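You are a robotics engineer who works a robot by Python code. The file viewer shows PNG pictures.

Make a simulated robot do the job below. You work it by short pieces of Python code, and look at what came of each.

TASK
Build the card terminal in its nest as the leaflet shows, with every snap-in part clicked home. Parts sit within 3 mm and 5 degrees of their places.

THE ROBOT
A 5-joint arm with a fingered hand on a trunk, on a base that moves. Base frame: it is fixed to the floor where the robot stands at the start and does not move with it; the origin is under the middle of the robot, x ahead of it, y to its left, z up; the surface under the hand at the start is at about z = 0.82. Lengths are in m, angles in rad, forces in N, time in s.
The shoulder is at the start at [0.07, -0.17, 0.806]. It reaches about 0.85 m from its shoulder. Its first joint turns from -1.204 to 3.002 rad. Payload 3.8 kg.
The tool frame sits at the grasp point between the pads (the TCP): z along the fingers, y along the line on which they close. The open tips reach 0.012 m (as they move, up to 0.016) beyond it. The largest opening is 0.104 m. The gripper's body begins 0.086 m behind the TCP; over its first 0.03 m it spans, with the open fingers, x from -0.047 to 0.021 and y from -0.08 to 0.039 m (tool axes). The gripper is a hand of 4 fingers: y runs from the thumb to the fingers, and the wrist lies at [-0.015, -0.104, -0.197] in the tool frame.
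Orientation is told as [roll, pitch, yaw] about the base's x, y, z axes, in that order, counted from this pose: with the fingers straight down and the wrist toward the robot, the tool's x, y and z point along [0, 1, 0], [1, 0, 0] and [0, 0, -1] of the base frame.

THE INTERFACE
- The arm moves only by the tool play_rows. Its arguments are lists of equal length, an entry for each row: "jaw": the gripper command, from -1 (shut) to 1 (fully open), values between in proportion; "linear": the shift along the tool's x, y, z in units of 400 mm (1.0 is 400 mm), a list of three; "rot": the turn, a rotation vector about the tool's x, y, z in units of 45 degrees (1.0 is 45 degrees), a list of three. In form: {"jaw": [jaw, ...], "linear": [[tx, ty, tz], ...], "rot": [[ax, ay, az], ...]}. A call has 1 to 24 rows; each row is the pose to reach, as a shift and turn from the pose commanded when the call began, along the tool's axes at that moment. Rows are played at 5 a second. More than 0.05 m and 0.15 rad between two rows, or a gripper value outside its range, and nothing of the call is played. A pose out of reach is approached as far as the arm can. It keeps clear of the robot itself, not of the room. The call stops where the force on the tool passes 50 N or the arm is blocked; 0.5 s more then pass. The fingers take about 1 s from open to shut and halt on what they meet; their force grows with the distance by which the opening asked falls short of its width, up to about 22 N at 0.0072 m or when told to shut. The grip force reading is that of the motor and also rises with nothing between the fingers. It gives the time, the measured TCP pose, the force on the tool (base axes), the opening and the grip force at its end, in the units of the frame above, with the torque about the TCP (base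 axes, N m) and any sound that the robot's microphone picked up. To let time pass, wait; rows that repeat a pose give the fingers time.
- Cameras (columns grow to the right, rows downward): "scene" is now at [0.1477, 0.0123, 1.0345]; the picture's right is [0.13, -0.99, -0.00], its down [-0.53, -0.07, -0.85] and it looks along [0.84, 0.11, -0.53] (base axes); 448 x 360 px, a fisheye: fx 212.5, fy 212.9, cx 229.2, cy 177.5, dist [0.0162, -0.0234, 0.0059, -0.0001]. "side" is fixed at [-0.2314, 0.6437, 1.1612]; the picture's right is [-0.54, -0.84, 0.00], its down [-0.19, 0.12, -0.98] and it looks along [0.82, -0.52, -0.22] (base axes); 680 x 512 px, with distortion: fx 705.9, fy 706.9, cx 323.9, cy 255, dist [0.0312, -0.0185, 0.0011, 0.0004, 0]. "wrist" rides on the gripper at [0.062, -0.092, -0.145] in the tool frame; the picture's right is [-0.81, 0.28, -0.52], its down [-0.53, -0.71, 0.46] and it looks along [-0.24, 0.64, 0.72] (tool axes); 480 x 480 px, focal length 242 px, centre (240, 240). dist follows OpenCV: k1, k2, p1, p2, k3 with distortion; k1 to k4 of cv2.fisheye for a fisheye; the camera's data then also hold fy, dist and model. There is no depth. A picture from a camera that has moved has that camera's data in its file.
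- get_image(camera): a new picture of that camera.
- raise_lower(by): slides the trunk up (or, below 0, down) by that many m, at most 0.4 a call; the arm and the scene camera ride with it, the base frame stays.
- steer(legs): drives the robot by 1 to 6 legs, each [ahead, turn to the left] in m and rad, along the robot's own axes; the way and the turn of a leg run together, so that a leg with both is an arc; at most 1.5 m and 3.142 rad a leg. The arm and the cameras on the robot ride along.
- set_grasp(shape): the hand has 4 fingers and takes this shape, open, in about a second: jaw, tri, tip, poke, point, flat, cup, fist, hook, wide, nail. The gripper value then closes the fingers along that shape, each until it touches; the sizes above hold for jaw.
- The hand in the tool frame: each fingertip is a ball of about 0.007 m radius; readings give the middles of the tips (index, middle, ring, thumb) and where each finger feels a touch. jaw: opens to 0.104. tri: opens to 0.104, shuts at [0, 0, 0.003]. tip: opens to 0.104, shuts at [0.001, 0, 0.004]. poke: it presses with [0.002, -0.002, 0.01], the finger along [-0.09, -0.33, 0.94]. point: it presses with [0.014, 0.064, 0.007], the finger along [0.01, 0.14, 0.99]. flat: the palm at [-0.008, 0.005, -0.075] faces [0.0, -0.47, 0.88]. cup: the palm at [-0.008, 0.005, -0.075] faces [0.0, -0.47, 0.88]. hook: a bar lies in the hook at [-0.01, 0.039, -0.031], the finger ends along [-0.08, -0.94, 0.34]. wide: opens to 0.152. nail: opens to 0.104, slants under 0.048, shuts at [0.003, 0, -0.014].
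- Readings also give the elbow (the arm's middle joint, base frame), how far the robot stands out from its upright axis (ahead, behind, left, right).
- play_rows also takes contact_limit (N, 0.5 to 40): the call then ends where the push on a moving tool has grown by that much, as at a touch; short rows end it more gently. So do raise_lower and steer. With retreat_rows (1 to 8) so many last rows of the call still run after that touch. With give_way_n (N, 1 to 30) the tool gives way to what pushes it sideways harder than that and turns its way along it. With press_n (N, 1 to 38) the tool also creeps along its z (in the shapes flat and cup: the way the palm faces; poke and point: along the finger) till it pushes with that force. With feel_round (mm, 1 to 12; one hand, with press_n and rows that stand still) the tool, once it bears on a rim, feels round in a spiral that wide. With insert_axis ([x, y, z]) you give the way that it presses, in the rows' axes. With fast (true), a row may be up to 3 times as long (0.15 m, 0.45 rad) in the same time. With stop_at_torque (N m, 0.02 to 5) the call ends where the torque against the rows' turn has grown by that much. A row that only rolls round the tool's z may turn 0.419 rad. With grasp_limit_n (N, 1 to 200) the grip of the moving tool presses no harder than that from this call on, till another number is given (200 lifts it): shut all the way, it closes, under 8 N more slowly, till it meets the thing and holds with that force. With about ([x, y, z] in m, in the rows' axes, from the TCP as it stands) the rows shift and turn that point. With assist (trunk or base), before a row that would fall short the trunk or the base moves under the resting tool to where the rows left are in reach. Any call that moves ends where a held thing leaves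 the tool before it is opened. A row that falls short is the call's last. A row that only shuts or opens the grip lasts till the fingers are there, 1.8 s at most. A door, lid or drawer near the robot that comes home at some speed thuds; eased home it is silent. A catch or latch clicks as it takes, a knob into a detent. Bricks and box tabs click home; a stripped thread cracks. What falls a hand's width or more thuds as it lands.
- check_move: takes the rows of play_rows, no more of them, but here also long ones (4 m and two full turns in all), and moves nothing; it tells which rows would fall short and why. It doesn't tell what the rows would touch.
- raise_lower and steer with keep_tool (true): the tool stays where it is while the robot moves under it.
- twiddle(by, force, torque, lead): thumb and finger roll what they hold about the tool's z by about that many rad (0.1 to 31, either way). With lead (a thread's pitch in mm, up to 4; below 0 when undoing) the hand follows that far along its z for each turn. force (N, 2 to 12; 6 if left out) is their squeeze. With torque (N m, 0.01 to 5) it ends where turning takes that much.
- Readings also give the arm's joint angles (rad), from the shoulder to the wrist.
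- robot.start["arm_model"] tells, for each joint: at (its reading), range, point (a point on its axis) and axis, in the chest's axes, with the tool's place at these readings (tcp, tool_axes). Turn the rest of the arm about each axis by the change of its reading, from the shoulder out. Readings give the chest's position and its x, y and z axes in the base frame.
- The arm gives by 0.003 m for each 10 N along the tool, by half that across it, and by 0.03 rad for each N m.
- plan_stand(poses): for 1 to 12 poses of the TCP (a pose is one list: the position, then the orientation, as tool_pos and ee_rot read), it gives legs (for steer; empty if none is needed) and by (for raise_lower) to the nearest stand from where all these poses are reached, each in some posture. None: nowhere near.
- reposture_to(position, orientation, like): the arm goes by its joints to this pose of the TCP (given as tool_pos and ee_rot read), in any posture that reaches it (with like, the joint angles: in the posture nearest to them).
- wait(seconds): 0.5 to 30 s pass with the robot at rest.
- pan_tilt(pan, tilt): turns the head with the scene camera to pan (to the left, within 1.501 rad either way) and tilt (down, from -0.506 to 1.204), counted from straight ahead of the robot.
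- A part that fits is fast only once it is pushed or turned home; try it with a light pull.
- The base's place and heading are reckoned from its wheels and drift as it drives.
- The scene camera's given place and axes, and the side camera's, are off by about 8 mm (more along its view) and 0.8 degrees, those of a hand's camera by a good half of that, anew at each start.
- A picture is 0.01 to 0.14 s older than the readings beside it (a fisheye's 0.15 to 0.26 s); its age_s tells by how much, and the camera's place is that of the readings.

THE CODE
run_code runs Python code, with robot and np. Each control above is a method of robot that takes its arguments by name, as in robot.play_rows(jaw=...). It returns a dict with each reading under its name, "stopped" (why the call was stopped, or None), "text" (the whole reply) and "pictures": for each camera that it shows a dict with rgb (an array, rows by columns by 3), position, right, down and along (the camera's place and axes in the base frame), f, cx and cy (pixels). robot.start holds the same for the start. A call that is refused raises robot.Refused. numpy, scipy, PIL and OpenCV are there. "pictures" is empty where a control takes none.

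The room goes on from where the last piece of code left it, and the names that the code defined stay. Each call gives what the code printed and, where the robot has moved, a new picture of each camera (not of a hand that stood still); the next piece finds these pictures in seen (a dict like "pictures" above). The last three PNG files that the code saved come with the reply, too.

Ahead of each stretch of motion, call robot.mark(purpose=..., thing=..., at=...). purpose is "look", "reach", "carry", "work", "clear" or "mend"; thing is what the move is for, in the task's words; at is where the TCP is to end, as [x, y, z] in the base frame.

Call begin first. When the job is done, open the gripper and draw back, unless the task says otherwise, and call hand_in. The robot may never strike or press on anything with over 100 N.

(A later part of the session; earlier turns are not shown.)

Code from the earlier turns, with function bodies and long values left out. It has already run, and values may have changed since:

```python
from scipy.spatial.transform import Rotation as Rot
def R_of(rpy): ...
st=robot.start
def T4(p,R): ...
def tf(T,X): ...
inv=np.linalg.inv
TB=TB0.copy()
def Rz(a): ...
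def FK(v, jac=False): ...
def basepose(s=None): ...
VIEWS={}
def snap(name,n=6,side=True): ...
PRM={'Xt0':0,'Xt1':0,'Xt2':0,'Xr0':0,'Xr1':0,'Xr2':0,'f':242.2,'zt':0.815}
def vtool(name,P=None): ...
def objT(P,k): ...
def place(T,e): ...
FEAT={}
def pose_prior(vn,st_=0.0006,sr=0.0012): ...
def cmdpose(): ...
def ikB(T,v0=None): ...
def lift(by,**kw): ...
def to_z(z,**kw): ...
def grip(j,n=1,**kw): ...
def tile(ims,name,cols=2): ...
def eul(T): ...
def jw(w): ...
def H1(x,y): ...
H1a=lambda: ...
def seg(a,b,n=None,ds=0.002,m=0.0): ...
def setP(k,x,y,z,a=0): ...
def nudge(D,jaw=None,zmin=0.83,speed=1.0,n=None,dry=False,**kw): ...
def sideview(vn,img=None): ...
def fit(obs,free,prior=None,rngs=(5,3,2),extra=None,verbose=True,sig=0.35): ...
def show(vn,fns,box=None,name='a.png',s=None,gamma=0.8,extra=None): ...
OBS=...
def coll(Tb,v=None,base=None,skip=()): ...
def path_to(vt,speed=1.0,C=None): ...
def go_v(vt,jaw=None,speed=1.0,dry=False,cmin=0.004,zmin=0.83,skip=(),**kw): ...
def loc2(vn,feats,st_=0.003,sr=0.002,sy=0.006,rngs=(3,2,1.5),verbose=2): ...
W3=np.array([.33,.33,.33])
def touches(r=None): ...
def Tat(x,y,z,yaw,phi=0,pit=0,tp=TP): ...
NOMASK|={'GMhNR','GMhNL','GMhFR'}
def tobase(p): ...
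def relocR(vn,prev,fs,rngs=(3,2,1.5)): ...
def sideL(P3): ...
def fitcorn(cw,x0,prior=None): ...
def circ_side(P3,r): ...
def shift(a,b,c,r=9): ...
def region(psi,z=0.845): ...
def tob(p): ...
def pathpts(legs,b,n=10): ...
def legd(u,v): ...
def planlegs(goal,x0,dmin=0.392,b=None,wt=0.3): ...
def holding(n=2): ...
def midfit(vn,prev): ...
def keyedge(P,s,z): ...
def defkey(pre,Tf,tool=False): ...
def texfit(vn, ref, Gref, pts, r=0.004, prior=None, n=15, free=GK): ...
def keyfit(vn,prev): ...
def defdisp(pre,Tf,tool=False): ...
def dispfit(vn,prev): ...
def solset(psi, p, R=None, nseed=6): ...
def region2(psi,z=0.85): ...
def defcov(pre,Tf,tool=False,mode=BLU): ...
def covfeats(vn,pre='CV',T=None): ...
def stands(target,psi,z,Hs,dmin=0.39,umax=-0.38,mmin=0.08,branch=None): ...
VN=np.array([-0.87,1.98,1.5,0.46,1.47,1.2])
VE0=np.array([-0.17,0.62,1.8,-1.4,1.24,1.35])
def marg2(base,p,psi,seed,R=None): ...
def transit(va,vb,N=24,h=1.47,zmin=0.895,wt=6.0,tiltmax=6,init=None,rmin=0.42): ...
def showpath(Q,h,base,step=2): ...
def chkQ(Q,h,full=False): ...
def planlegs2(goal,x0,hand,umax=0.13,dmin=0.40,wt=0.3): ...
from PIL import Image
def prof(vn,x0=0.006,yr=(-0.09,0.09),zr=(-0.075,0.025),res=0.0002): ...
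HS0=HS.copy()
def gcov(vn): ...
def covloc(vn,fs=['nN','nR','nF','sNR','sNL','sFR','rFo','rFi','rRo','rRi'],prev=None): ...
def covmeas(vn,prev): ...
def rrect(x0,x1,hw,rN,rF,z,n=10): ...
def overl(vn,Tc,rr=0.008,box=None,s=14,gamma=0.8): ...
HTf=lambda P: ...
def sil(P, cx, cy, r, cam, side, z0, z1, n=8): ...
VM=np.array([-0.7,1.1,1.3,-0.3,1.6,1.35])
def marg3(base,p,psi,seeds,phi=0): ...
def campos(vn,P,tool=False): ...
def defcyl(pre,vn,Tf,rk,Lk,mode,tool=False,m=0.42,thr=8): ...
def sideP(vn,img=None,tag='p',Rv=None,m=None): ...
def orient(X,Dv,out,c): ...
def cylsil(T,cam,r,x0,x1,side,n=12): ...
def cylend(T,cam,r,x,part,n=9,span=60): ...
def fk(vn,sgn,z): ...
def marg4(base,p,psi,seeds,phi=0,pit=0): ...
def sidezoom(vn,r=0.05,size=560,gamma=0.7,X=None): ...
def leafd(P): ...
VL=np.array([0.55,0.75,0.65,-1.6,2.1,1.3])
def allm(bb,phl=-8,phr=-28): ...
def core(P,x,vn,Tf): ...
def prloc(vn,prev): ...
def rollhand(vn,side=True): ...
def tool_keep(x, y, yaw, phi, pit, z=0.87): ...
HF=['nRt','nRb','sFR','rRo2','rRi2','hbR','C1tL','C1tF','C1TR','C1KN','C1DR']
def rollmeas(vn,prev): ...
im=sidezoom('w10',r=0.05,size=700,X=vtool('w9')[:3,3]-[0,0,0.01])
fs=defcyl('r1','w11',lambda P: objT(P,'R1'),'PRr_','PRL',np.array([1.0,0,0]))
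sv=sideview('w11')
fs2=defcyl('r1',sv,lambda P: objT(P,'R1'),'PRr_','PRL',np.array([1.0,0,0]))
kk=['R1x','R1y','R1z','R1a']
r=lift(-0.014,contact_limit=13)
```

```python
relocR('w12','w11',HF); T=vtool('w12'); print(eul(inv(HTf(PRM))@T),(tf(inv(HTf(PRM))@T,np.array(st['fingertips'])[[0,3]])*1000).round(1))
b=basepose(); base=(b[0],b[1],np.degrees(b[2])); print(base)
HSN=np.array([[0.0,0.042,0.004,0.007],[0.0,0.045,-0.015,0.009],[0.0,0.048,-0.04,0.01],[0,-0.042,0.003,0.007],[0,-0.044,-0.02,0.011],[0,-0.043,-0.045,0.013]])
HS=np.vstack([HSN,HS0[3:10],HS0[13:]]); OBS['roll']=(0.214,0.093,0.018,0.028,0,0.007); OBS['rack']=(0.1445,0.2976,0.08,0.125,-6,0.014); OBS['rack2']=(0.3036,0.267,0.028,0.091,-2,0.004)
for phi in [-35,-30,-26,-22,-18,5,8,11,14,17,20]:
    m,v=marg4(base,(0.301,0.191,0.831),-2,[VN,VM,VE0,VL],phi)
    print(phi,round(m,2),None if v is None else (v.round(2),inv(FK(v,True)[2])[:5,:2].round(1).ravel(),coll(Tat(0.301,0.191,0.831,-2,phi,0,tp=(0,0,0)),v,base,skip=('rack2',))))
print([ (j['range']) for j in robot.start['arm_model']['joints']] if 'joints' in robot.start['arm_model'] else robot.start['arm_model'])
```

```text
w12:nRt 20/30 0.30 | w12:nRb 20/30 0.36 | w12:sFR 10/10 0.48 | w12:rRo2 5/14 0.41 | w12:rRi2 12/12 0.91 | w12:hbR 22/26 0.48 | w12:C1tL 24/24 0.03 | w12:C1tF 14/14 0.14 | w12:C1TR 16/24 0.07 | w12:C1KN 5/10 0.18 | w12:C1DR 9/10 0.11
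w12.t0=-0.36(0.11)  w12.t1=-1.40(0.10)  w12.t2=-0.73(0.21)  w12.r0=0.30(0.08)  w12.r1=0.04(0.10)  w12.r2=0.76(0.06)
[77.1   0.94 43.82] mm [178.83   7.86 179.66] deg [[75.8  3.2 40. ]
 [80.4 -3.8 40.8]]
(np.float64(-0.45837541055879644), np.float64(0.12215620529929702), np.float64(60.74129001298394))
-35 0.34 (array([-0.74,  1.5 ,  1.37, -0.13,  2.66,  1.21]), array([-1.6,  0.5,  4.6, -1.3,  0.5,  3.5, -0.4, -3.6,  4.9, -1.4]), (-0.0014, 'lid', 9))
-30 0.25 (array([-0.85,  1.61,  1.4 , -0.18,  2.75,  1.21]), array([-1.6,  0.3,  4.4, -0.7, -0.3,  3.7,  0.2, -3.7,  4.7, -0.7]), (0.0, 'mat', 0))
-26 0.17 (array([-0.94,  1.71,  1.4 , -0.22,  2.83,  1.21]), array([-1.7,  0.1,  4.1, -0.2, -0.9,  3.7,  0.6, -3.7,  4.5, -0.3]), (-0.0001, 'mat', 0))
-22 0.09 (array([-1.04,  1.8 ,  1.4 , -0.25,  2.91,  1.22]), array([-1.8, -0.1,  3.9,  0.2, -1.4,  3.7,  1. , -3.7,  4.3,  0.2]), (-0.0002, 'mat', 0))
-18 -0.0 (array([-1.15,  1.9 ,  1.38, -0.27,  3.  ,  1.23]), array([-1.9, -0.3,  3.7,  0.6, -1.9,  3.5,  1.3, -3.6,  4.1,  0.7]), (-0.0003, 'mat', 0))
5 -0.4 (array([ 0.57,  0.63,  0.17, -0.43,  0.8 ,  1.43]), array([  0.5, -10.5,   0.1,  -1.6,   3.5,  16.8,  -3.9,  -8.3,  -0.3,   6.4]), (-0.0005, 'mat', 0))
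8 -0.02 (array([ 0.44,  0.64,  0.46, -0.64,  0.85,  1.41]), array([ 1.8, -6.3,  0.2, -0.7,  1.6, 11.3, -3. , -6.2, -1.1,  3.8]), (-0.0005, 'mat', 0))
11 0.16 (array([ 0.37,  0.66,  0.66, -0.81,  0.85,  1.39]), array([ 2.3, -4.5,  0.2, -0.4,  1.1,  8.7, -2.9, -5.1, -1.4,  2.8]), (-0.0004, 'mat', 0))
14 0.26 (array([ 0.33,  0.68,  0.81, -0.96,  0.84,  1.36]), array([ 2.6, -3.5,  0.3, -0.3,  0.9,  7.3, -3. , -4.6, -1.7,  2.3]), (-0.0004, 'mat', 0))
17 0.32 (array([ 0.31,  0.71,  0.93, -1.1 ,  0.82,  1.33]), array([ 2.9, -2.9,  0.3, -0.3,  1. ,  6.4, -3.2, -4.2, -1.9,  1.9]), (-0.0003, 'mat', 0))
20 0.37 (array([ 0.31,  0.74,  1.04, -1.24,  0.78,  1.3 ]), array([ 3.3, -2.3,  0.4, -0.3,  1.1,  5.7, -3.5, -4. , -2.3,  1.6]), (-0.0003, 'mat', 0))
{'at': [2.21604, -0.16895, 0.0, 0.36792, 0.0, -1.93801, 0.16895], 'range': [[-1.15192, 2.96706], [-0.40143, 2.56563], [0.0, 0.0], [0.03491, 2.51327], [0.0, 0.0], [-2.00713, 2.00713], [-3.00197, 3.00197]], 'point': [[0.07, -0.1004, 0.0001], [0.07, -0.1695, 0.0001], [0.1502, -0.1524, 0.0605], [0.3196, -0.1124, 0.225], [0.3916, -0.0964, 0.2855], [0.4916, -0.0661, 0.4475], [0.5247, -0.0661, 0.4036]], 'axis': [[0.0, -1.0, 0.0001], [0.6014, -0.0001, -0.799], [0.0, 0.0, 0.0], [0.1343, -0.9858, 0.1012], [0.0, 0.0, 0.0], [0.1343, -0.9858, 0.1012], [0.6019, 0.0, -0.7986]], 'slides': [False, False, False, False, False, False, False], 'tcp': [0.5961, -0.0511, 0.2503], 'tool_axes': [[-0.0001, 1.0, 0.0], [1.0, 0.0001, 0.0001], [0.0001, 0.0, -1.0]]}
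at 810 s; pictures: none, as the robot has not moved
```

```python
robot.mark(purpose='reach',thing='platen roller',at=tobase((0.301,0.191,0.831)))
TPR=(0,0,0.0034)
Tp=Tat(0.3008,0.1914,0.8285,-2.1,-22,-1.0,tp=TPR); vt=ikB(inv(TB)@Tp,VN); print(vt)
C_,Ts_,Vs_=path_to(vt,1.0)
for T_,v_ in zip(Ts_,Vs_): print(((TB@T_)[:3,3]*1000).round(),coll(TB@T_,v_))
```

```text
[-1.0324  1.7903  1.4128 -0.2791  2.8997  1.2234]
[ 86.   3. 874.] (-0.0015, 'housing', 3)
[ 96.   7. 879.] (0.004, 'housing', 3)
[109.  12. 885.] (0.0109, 'housing', 3)
[123.  19. 892.] (0.0214, 'housing', 3)
[139.  28. 901.] (0.0351, 'housing', 3)
[156.  39. 910.] (0.0507, 'housing', 3)
[173.  51. 921.] (0.0475, 'leaflet', 9)
[191.  66. 933.] (0.0487, 'leaflet', 9)
[209.  82. 946.] (0.0509, 'leaflet', 12)
[227. 100. 960.] (0.0553, 'leaflet', 12)
[244. 117. 973.] (0.062, 'leaflet', 12)
[259. 135. 987.] (0.0662, 'wall', 2)
[ 273.  151. 1001.] (0.0528, 'wall', 2)
[ 284.  167. 1013.] (0.0419, 'wall', 2)
[ 294.  180. 1024.] (0.0336, 'wall', 2)
[ 301.  190. 1033.] (0.0276, 'wall', 2)
at 812 s; pictures: scene, wrist, side
```

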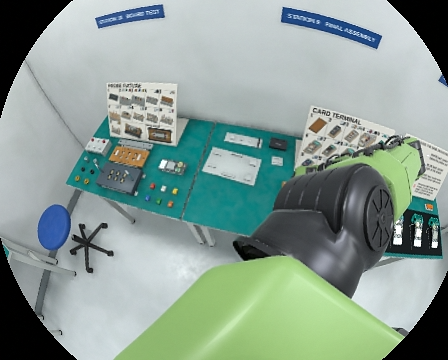

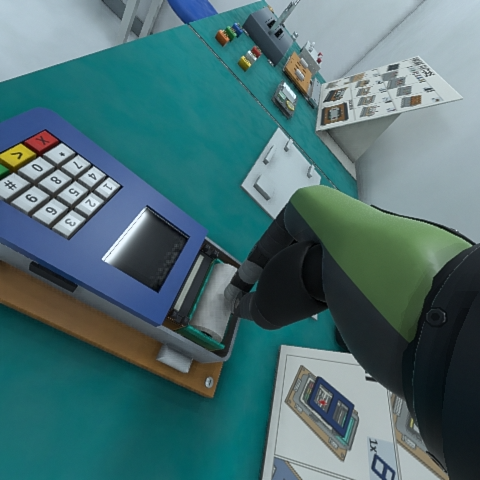

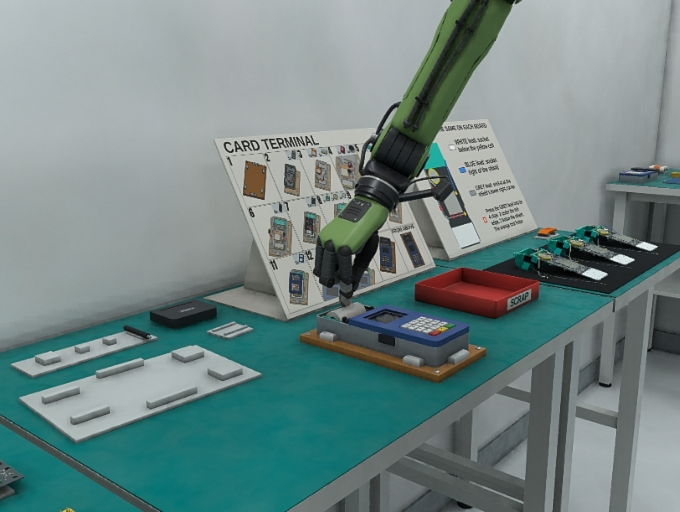

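```python
r=lift(0.016); r=go_v(vt,jaw=jw(0.072)); print(r['fingertips'])
r=to_z(0.856); print(r['fingertips'])
snap('x0')
fs=defcyl('rl','x0',lambda P: objT(P,'RL'),'RLr_','RLL',-np.array(W3))
show('x0',fs+['YtR','YtF','YbN'],box=(60,120,400,460),name='a.png')
Image.fromarray(sidezoom('x0',r=0.07,size=900,X=vtool('x0')[:3,3]-[0,0,0.01])).save('b.png')
```

```text
t 814.6 stop None | tcp [ 76.4   1.9 890.1] rpy [-7.79 -0.92 88.74] | F [-0.2, -0.1, 1.4] M [0.0, 0.0, -0.01] | w 0.0 gf 14.1 | base [-458.3  122.1] 60.74 chest 1.4407
rows 16 z min 0.8935 max 1.0504 end 1.0504 (0.0171, 'housing', 0) every row is in reach
t 820.2 stop None | tcp [ 300.2  190.8 1049.4] rpy [21.89 -0.74 -2.36] | F [0.9, 0.4, -0.1] M [-0.03, -0.01, 0.01] | w 0.0751 gf 0.1 | base [-458.2  122.2] 60.74 chest 1.4411
   >> joints allow a turn about the tool's z of: [0.0, 0.0]
[[-0.0004, 0.0425, 0.0041], [-0.0089, -0.0044, -0.047], [-0.0251, -0.0069, -0.0558], [-0.0003, -0.0443, 0.0024]]
t 822.9 stop None | tcp [300.2 190.4 855.5] rpy [22.12 -1.03 -2.36] | F [-0.5, 0.7, 0.2] M [-0.03, -0.03, 0.01] | w 0.0751 gf 0.1 | base [-458.3  122.1] 60.75 chest 1.2481
[[-0.0004, 0.0425, 0.0041], [-0.0089, -0.0044, -0.047], [-0.0251, -0.0069, -0.0558], [-0.0003, -0.0443, 0.0024]]
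at 823 s; pictures: scene, wrist, side, a.png, b.png
```

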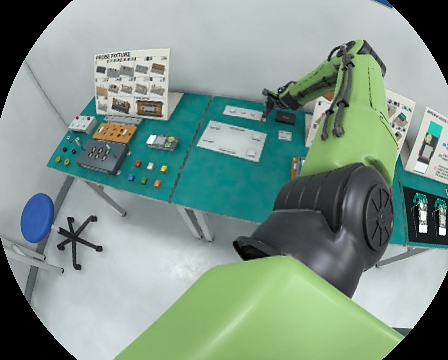

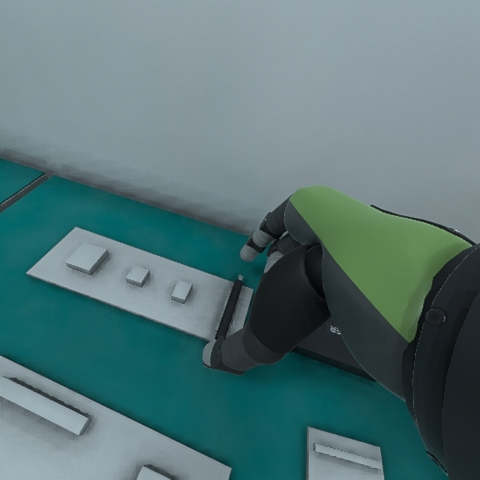

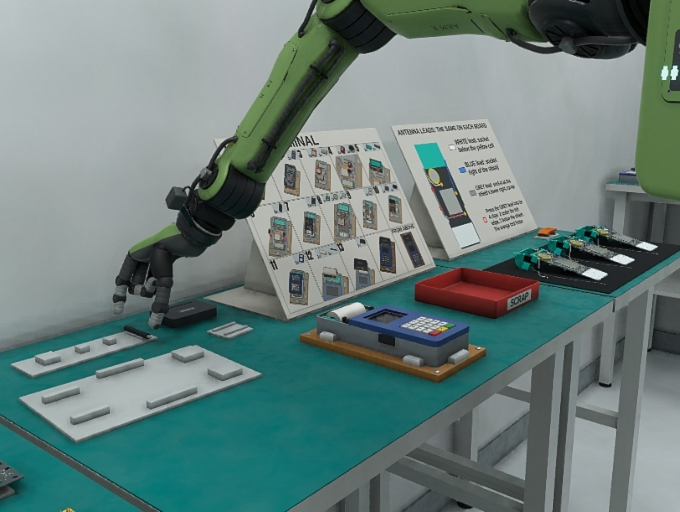

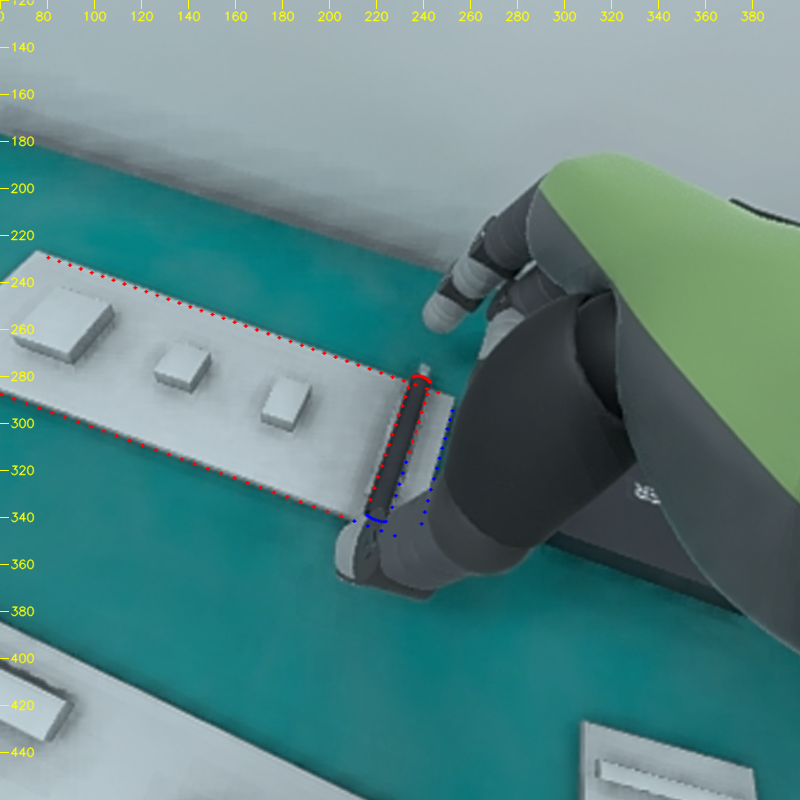

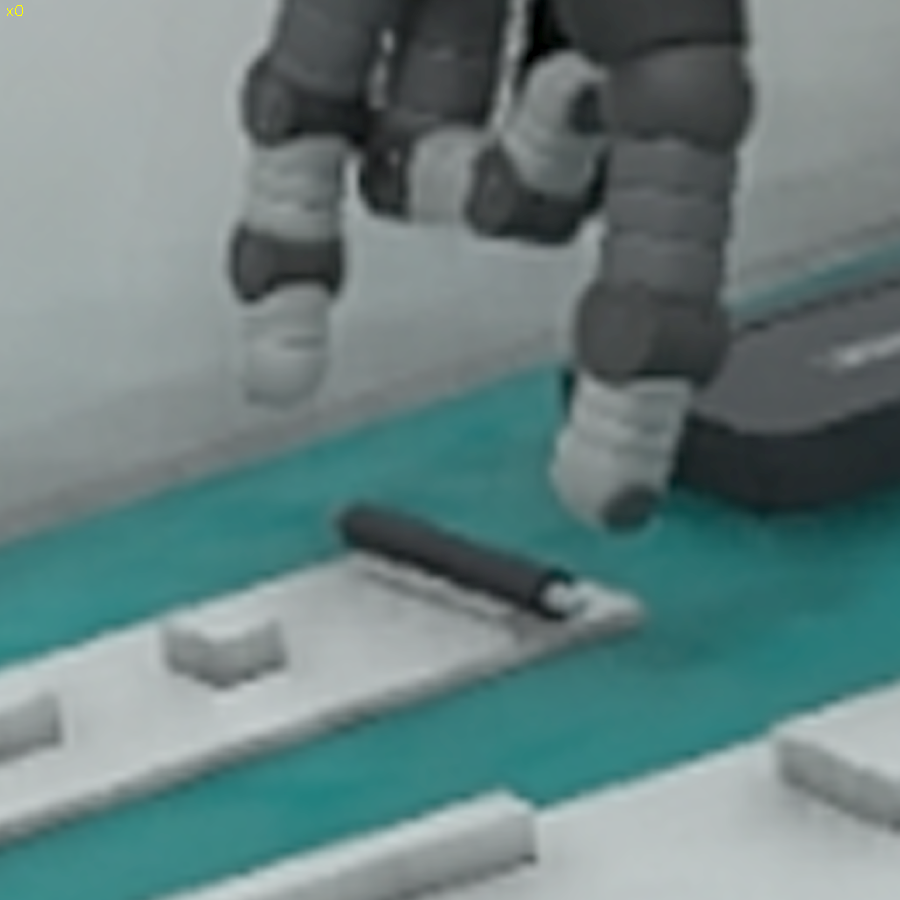

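```python
PRM.update(RLz=0.8265,RLr_=0.004,RLL=0.054)
YF=['YtF','YtL','YtN','YtR']
loc2('x0',['YtF','YtL','YbN'],st_=0.003,sr=0.002,sy=0.008,rngs=(3,2,1.5))
sx=sideP('x0')
def sph(c,r,cam,a0,a1,n=12,up=(0,0,-1.0)):
    # silhouette arc of a sphere, angles counted from the 'up' direction as seen from cam
    w=c-cam; d=np.linalg.norm(w); w/=d; e1=np.array(up)-w*(np.array(up)@w); e1/=np.linalg.norm(e1); e2=np.cross(w,e1); a=np.radians(np.linspace(a0,a1,n))[:,None]
    o=np.cos(a)*e1+np.sin(a)*e2; rr=r*np.sqrt(1-(r/d)**2); X=c-w*r*r/d+rr*o
    return orient(X,-np.sin(a)*e1+np.cos(a)*e2,o,cam)
ft=np.array(st['fingertips']); PRM.update(Ix=ft[0,0],Iy=ft[0,1]+0.0008,Iz=ft[0,2]+0.0018,Ir_=0.0068,Tx=ft[3,0],Ty=ft[3,1]+0.0008,Tz=ft[3,2]+0.0018,Tr_=0.0075)
def deftips(vn):
    cam=campos(vn,PRM,True); out=[]
    for k in 'IT':
        FEAT['tip'+k+vn]=((lambda P,k=k: sph(np.array([P[k+'x'],P[k+'y'],P[k+'z']]),P[k+'r_'],cam,-75,75,up=(0,0,1.0))),'any',5,'tool'); NOMASK.add('tip'+k+vn) if isinstance(NOMASK,set) else NOMASK.append('tip'+k+vn); out.append('tip'+k+vn)
    return out
tw=deftips('x0'); ts=deftips(sx)
fs=defcyl('rl','x0',lambda P: objT(P,'RL'),'RLr_','RLL',-np.array(W3)); fs2=defcyl('rl',sx,lambda P: objT(P,'RL'),'RLr_','RLL',-np.array(W3))
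tile([show('x0',tw+fs,box=(190,230,270,380),name=None,s=7),show(sx,ts+fs2+['YtF','YtR','YbN'],name=None,s=9,box=(140,200,220,285))],'a.png')
```

```text
x0:YtF 35/36 0.06 | x0:YtL 12/12 0.06 | x0:YbN 32/36 0.21
x0.t0=-0.51(0.28)  x0.t1=0.92(0.49)  x0.t2=0.06(0.52)  x0.r0=-0.02(0.11)  x0.r1=0.01(0.11)  x0.r2=0.29(0.10)
at 823 s; pictures: a.png
```

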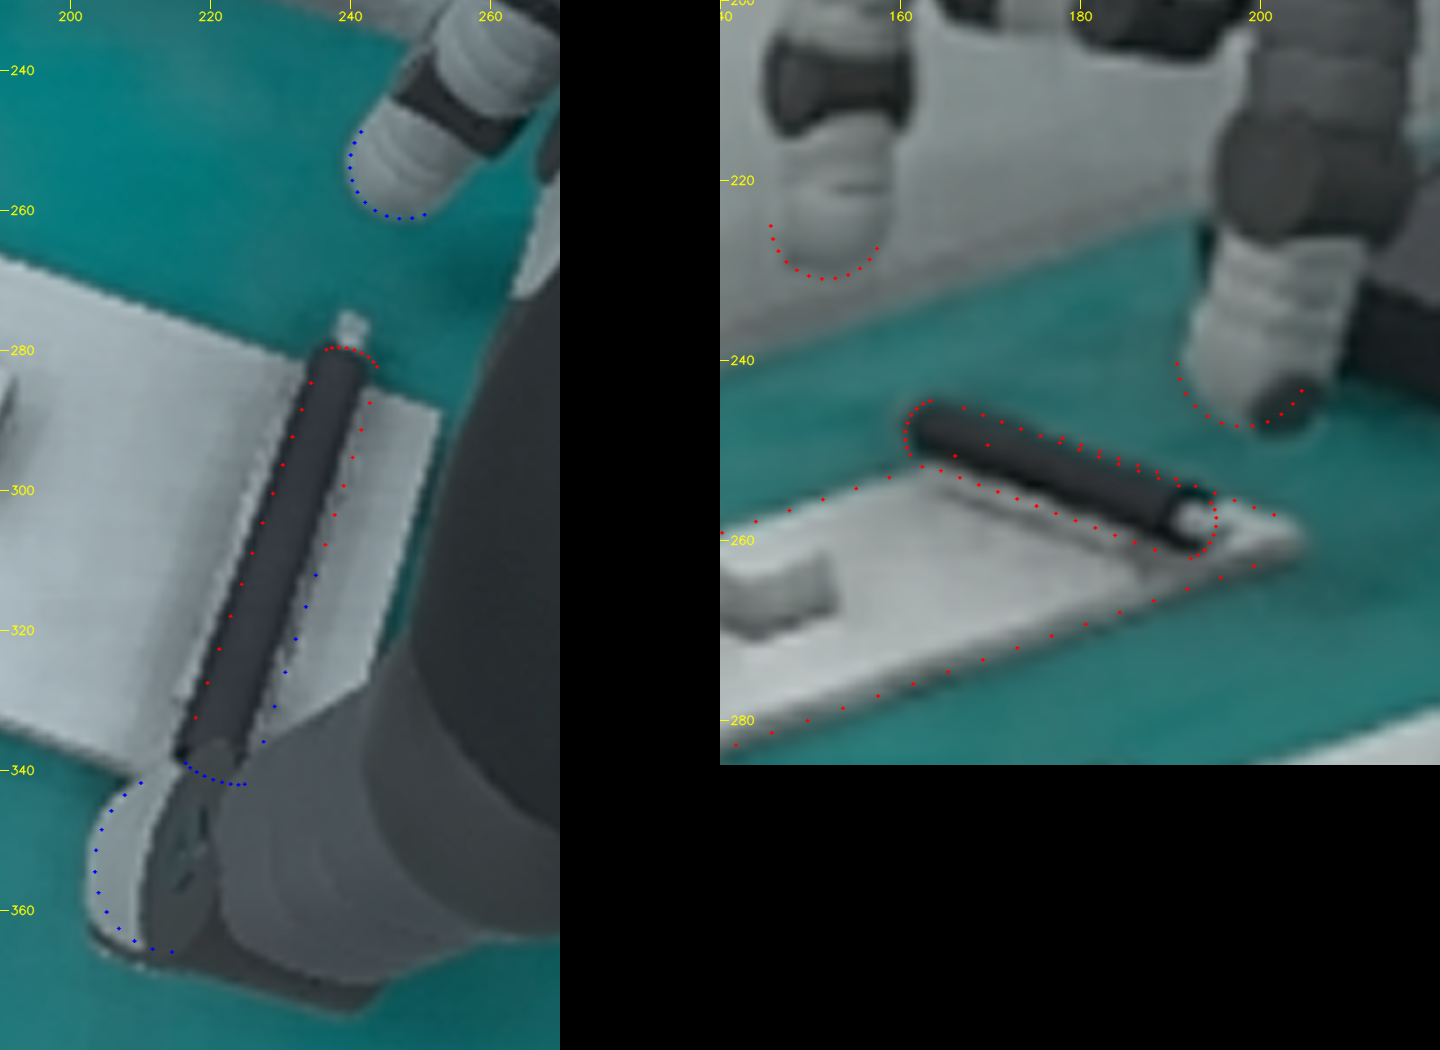

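```python
def addNM(names):
    for n_ in names: NOMASK.add(n_) if isinstance(NOMASK,set) else NOMASK.append(n_)
def defrlr(pre,vn,Tf,tool=False,m0=-0.30):
    cam=campos(vn,PRM,tool); ex=('tool',) if tool else (); out=[]
    for sd_,nm in [(1,'a'),(-1,'b')]:
        FEAT[pre+nm+vn]=((lambda P,sd_=sd_: cylsil(Tf(P),cam,P['RLr_'],m0*P['RLL'],0.42*P['RLL'],sd_,n=16)),-np.array(W3),6)+ex; out.append(pre+nm+vn)
    addNM(out); return out
fa=defrlr('rq','x0',lambda P: objT(P,'RL'))
camw=campos('x0',PRM); PRM['RPr_']=0.002; PRM['RPL']=0.066
for sd_,nm in [(1,'a'),(-1,'b')]:
    FEAT['rp'+nm]=((lambda P,sd_=sd_: cylsil(objT(P,'RL'),camw,P['RPr_'],0.031,0.0325,sd_,n=3)),np.array([1.0,0,0]),8)
FEAT['rpe']=((lambda P: cylend(objT(P,'RL'),camw,P['RPr_'],P['RPL']/2,1,n=4,span=40)),np.array([1.0,0,0]),8)
pr={'RLx':(PRM['RLx'],0.002),'RLy':(PRM['RLy'],0.003),'RLa':(PRM['RLa'],0.03),'RLr_':(0.004,0.0005),'RLz':(0.8265,0.0003),'Yy':(PRM['Yy'],0.002)}
addNM(['YtR'])
FEAT['YtR2']=((lambda P: place(objT(P,'Y'),seg((-0.010,-P['YW']/2,0),(0.024,-P['YW']/2,0),12))),np.array([1.0,0,0]),8); addNM(['YtR2'])
pr.pop('Yy'); pr.update({k:(PRM[k],s_) for k,(m_,s_) in pose_prior('x0',0.002,0.002).items()})
fit([('x0',f) for f in fa+['rpa','rpb','rpe','YtF','YtL','YbN','YtR2']],list(pr),pr,rngs=(2.5,1.5,1.2),verbose=2)
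show('x0',fa+['rpa','rpb','rpe','YtR2'],box=(200,260,270,350),s=12,name='a.png')
def tipsR(vn,ft=None):
    ft=np.array(VIEWS[vn]['st']['fingertips'])[[0,3]] if ft is None else np.array(ft)
    q=tf(inv(objT(PRM,'RL'))@vtool(vn),ft+[0,0.0008,0.0018]); print('tips in roller frame',(q*1000).round(2).tolist()); return q
FT66=[[-0.0003,0.0375,0.0041],[0.0,-0.0388,0.0027]]
q=tipsR('x0'); q=tipsR('x0',FT66); print(eul(vtool('x0')))
```

```text
x0:rqax0 15/16 0.27 | x0:rqbx0 16/16 0.07 | x0:rpa 3/3 0.05 | x0:rpb 3/3 0.12 | x0:rpe 4/4 0.12 | x0:YtF 35/36 0.20 | x0:YtL 12/12 0.16 | x0:YbN 33/36 0.26 | x0:YtR2 12/12 0.15
RLx=301.49(0.42)  RLy=191.41(0.18)  RLa=-2.15(0.34)  RLr_=4.00(0.10)  RLz=826.51(0.30)  x0.t0=-1.05(0.18)  x0.t1=-0.37(0.17)  x0.t2=1.22(0.34)  x0.r0=0.04(0.10)  x0.r1=0.08(0.11)  x0.r2=0.30(0.08)
tips in roller frame [[41.14, 0.5, 25.33], [-45.68, -0.17, 25.51]]
tips in roller frame [[36.14, 0.58, 25.29], [-40.18, 0.23, 25.43]]
[299.19 190.08 856.74] mm [178.98 -22.15  88.32] deg
at 823 s; pictures: a.png
```

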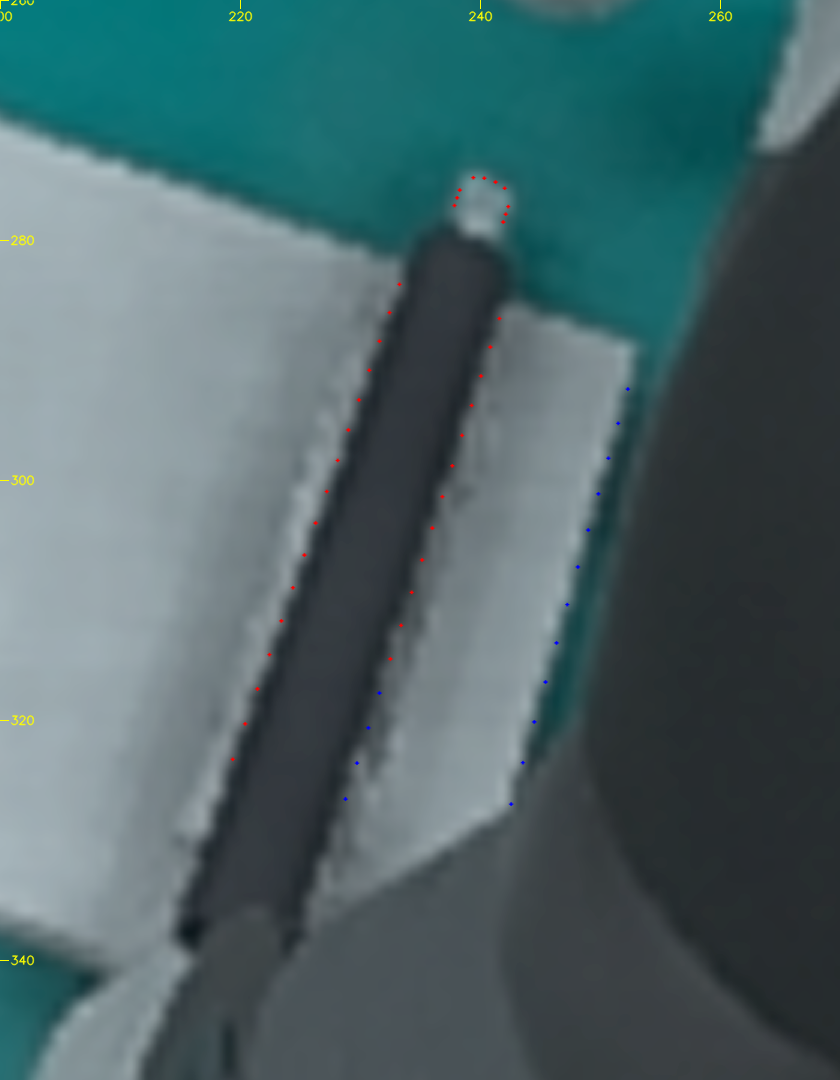

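```python
a=PRM['RLa']; dv=Rz(a)@np.array([0.0021,-0.0003,0]); D=T4(dv,np.eye(3)); dz=nudge(D,dry=True)
r=nudge(D)
zo=vtool('x0')[2,3]-VIEWS['x0']['st']['tool_pos'][2]
r=to_z(0.8567-0.0254+0.0045-zo,contact_limit=1.5)
def rlmeas(vn,prev,withrack=True):
    snap(vn); fa=defrlr('rq',vn,lambda P: objT(P,'RL'),m0=-0.15)
    relocR(vn,prev,fa+['YtF','YtL','YbN'],rngs=(3,2,1.3)); tipsR(vn); q=tipsR(vn,FT66); print(eul(vtool(vn)))
    sx=sideP(vn); tw=deftips(vn); ts=deftips(sx); fs2=defcyl('rl',sx,lambda P: objT(P,'RL'),'RLr_','RLL',-np.array(W3))
    ft=np.array(st['fingertips']); PRM.update(Ix=ft[0,0],Iy=ft[0,1]+0.0008,Iz=ft[0,2]+0.0018,Tx=ft[3,0],Ty=ft[3,1]+0.0008,Tz=ft[3,2]+0.0018)
    tile([show(vn,tw+fa,box=(195,235,285,380),name=None,s=7),show(sx,ts+fs2,name=None,s=12,box=(140,210,220,280))],'a.png'); return q
q=rlmeas('x1','x0')
```

```text
nudge mm [ 2.09 -0.38  1.01] chest off -0.7
nudge mm [ 2.09 -0.38  1.01] chest off -0.7
t 823.3 stop None | tcp [302.2 189.8 856.3] rpy [22.12 -0.92 -2.36] | F [1.5, 0.5, 0.3] M [0.05, -0.03, 0.04] | w 0.0751 gf 0.0 | base [-458.4  122.2] 60.75 chest 1.2482
   >> joints allow a turn about the tool's z of: [0.0, 0.0]
t 825.1 stop None | tcp [301.7 188.7 834.5] rpy [22.   -0.92 -2.59] | F [0.4, -0.2, 0.0] M [0.01, 0.0, -0.01] | w 0.0751 gf 0.1 | base [-458.3  122.3] 60.74 chest 1.2278
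x1:rqax1 13/16 0.15 | x1:rqbx1 16/16 0.09 | x1:YtF 34/36 0.16 | x1:YtL 12/12 0.12 | x1:YbN 32/36 0.33
x1.t0=0.16(0.20)  x1.t1=0.60(0.09)  x1.t2=2.23(0.33)  x1.r0=0.09(0.10)  x1.r1=0.14(0.11)  x1.r2=0.44(0.09)
tips in roller frame [[43.87, -0.28, 5.21], [-42.94, -0.82, 5.65]]
tips in roller frame [[38.87, -0.19, 5.18], [-37.44, -0.43, 5.56]]
[301.91 189.27 836.75] mm [179.17 -22.08  88.16] deg
at 825 s; pictures: scene, wrist, side, a.png
```

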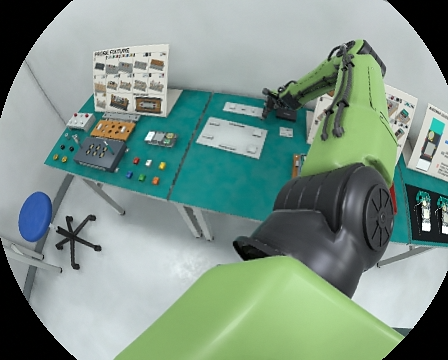

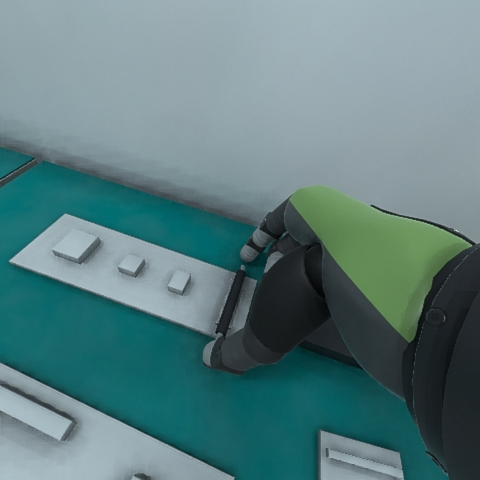

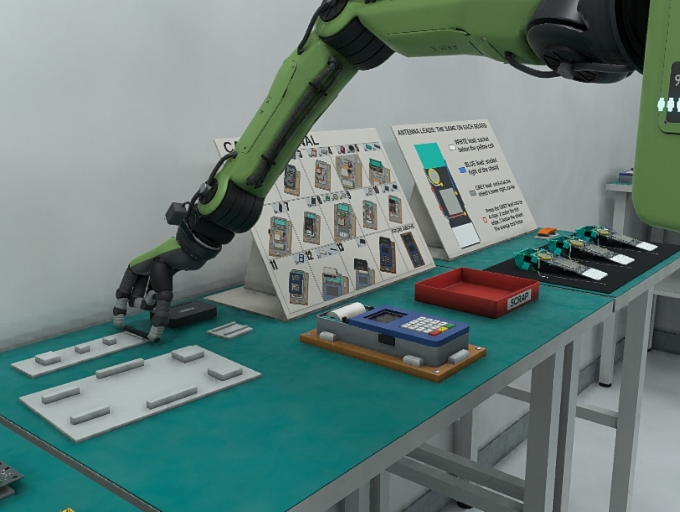

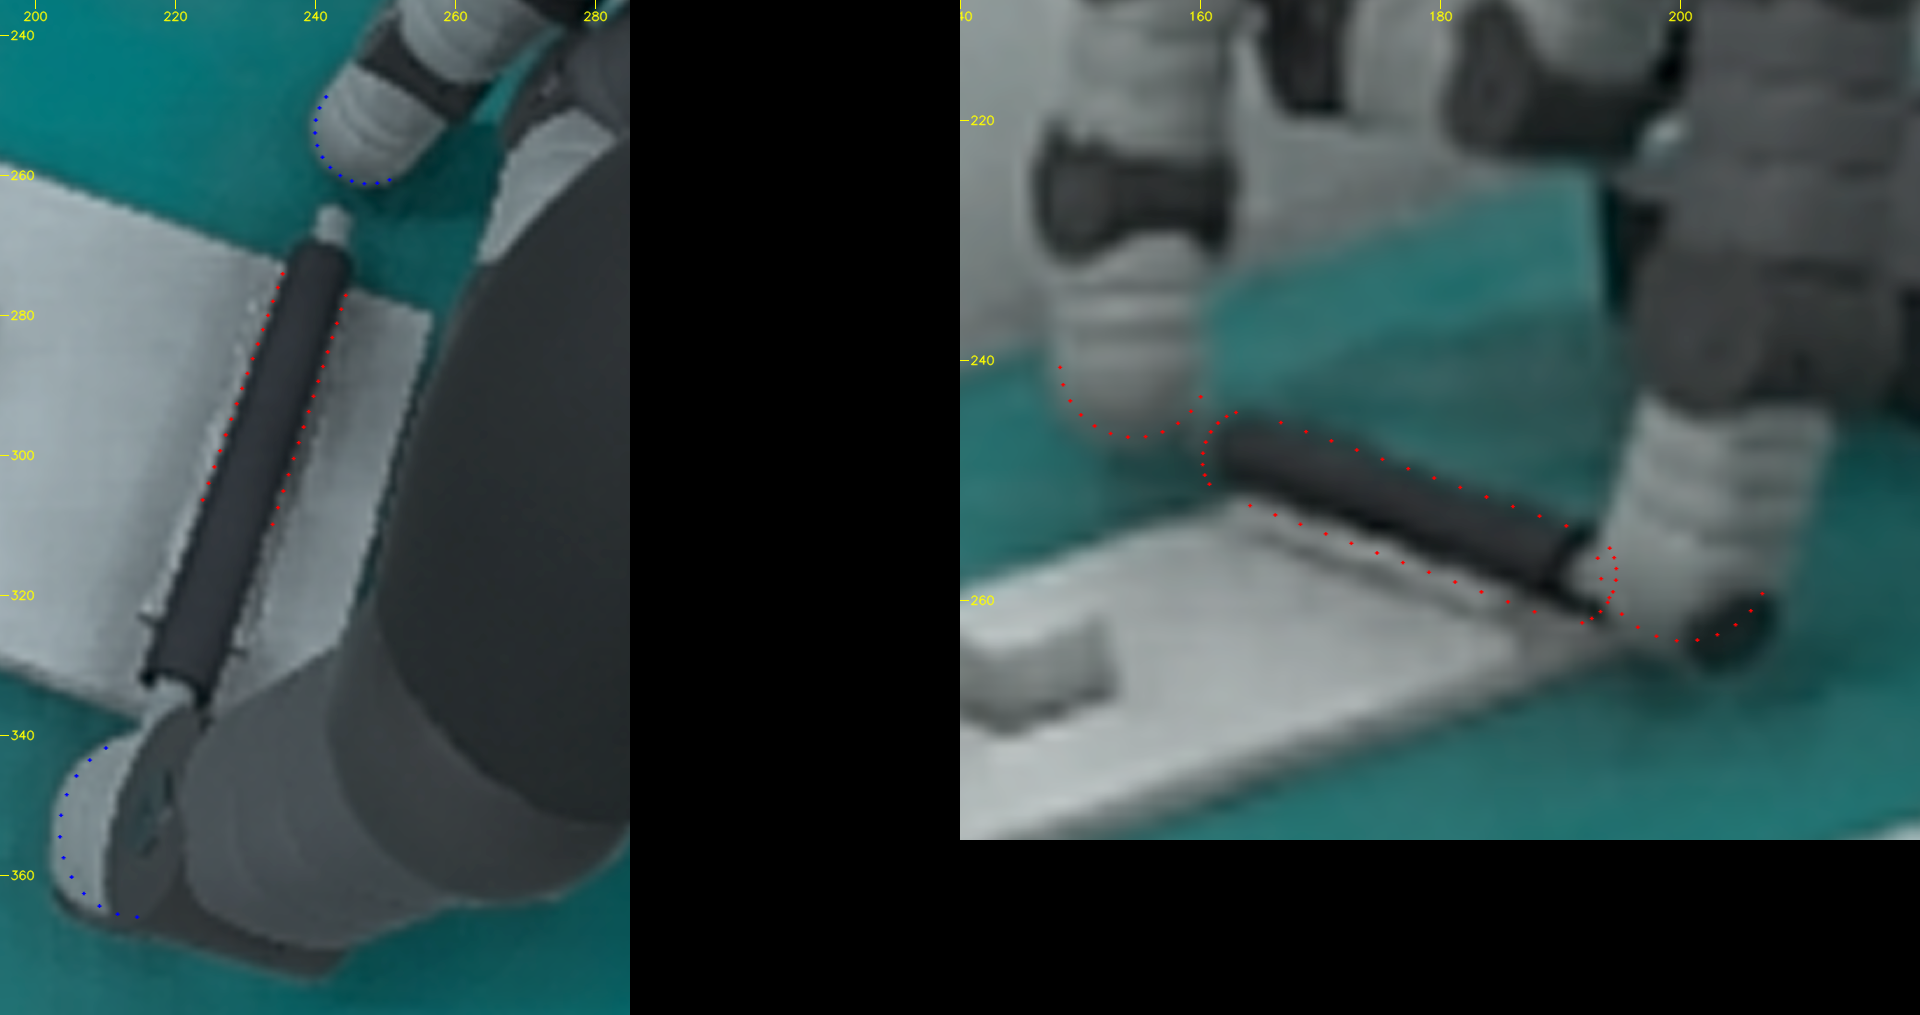

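```python
r=lift(-0.0052,contact_limit=2); print(touches(),r['fingertips']); q=rlmeas('x2','x1')
```

```text
t 826.2 stop the force on the tool changed by as much as was asked; the commanded pose is now the measured one | tcp [302.7 188.  832.2] rpy [22.06 -0.69 -2.48] | F [-0.3, 0.4, 0.7] M [0.0, 0.05, 0.01] | w 0.075 gf 0.1 | base [-458.3  122.3] 60.74 chest 1.2237
   >> touch: [-, -, -, [-0.0049, -0.0474, 0.0101]]
   >> stopped: the force on the tool changed by as much as was asked; the commanded pose is now the measured one
[None, None, None, [-0.0049, -0.0474, 0.0101]] [[-0.0004, 0.0425, 0.0041], [-0.0089, -0.0044, -0.047], [-0.0251, -0.0069, -0.0558], [-0.0003, -0.0443, 0.0024]]
x2:rqax2 16/16 0.21 | x2:rqbx2 16/16 0.09 | x2:YtF 34/36 0.11 | x2:YtL 12/12 0.07 | x2:YbN 34/36 0.33
x2.t0=-0.06(0.20)  x2.t1=0.62(0.09)  x2.t2=1.08(0.33)  x2.r0=0.09(0.10)  x2.r1=0.17(0.11)  x2.r2=0.47(0.09)
tips in roller frame [[44.59, -0.76, 1.56], [-42.22, -1.52, 2.4]]
tips in roller frame [[39.59, -0.68, 1.55], [-36.72, -1.12, 2.28]]
[302.63 188.64 833.3 ] mm [179.45 -22.14  88.2 ] deg
at 826 s; pictures: scene, wrist, side, a.png
```

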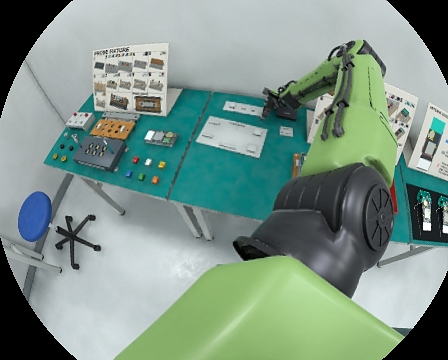

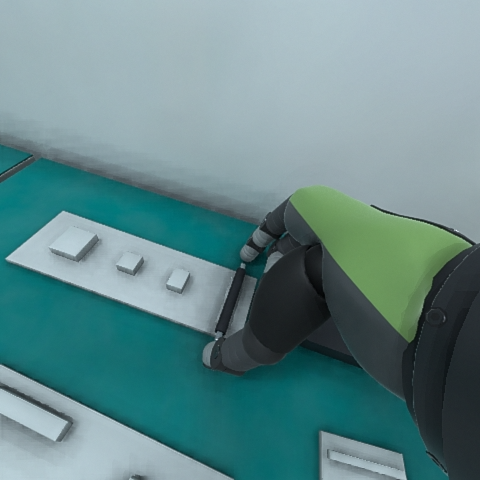

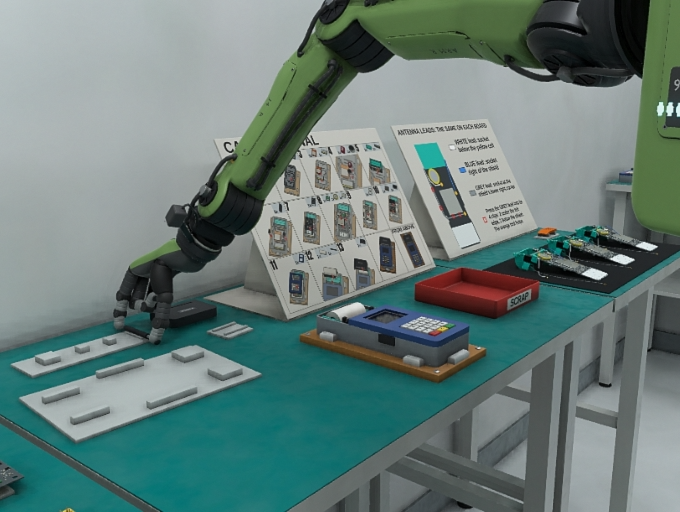

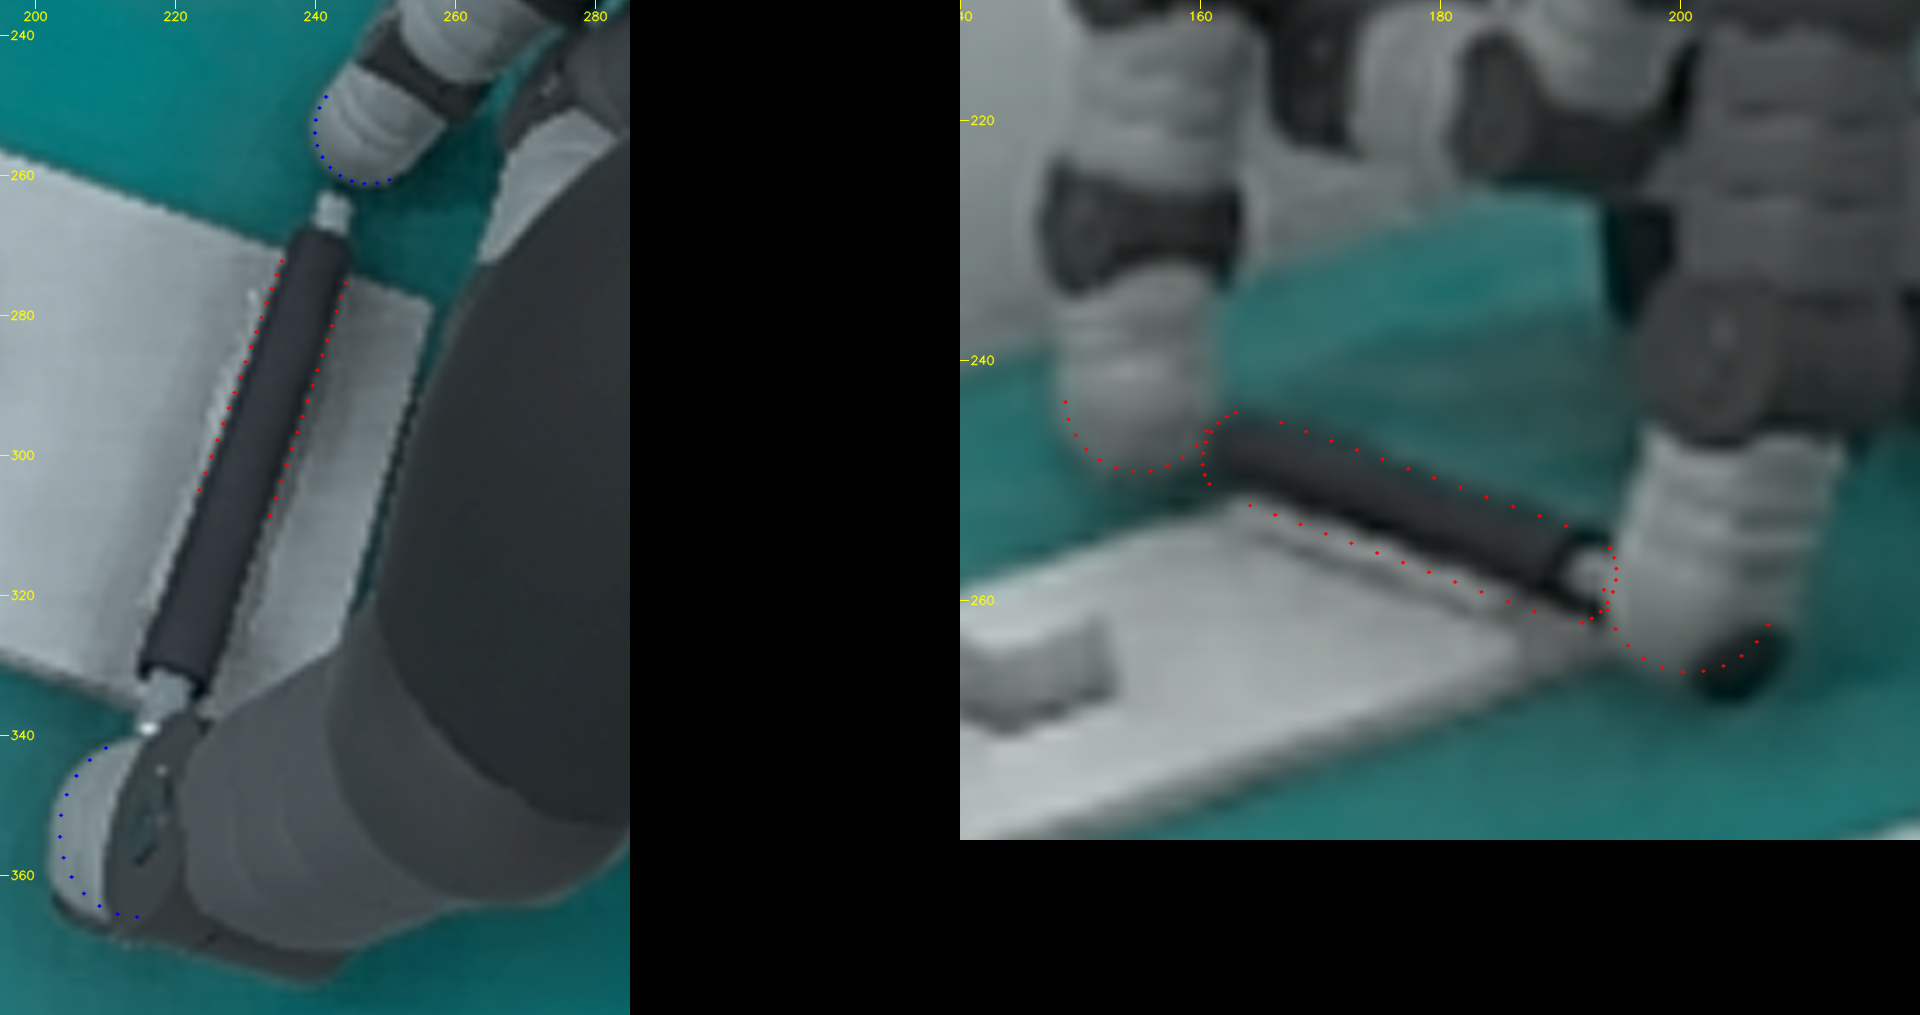

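```python
a=PRM['RLa']; T=vtool('x2'); th=tf(T,[0,-0.044,0.003])
C=cmdpose(); Tm=T4(st['tool_pos'],R_of(st['ee_rot'])); print('cmd-meas',((TB@C)[:3,3]-(TB@Tm)[:3,3])*1000)
def Drot(dv,rv,c): 
    R=Rot.from_rotvec(np.radians(rv)).as_matrix(); return T4(c+dv-R@c,R)
for dp in [0,0.4]:
  for dphi in [-0.3,0,0.3]:
    D=Drot(Rz(a)@np.array([-0.001,0.001,0]),Rz(a)@np.array([dphi,dp,-0.3]),th); dz=nudge(D,dry=True)
    Tn=D@T; Tn[2,3]=T[2,3]+dz; print(dp,dphi,(tf(inv(objT(PRM,'RL'))@Tn,np.array(FT66)+[0,0.0008,0.0018])*1000).round(2).tolist())
```

```text
cmd-meas [-0.1316  0.9431  0.1357]
nudge mm [-0.97  0.82 -1.47] chest off -0.2
0 -0.3 [[38.59, -0.12, 0.07], [-37.72, -0.16, 0.8]]
nudge mm [-0.97  0.81 -0.71] chest off -0.2
0 0 [[38.59, -0.11, 0.84], [-37.72, -0.15, 1.57]]
nudge mm [-0.98  0.8   0.03] chest off -0.2
0 0.3 [[38.59, -0.1, 1.59], [-37.72, -0.14, 2.32]]
nudge mm [-0.96  0.82 -2.03] chest off -0.2
0.4 -0.3 [[38.57, -0.12, -0.75], [-37.73, -0.16, 0.51]]
nudge mm [-0.96  0.81 -1.25] chest off -0.2
0.4 0 [[38.57, -0.11, 0.03], [-37.73, -0.15, 1.3]]
nudge mm [-0.96  0.8  -0.5 ] chest off -0.2
0.4 0.3 [[38.57, -0.1, 0.79], [-37.73, -0.14, 2.06]]
at 826 s; pictures: scene, wrist, side
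```

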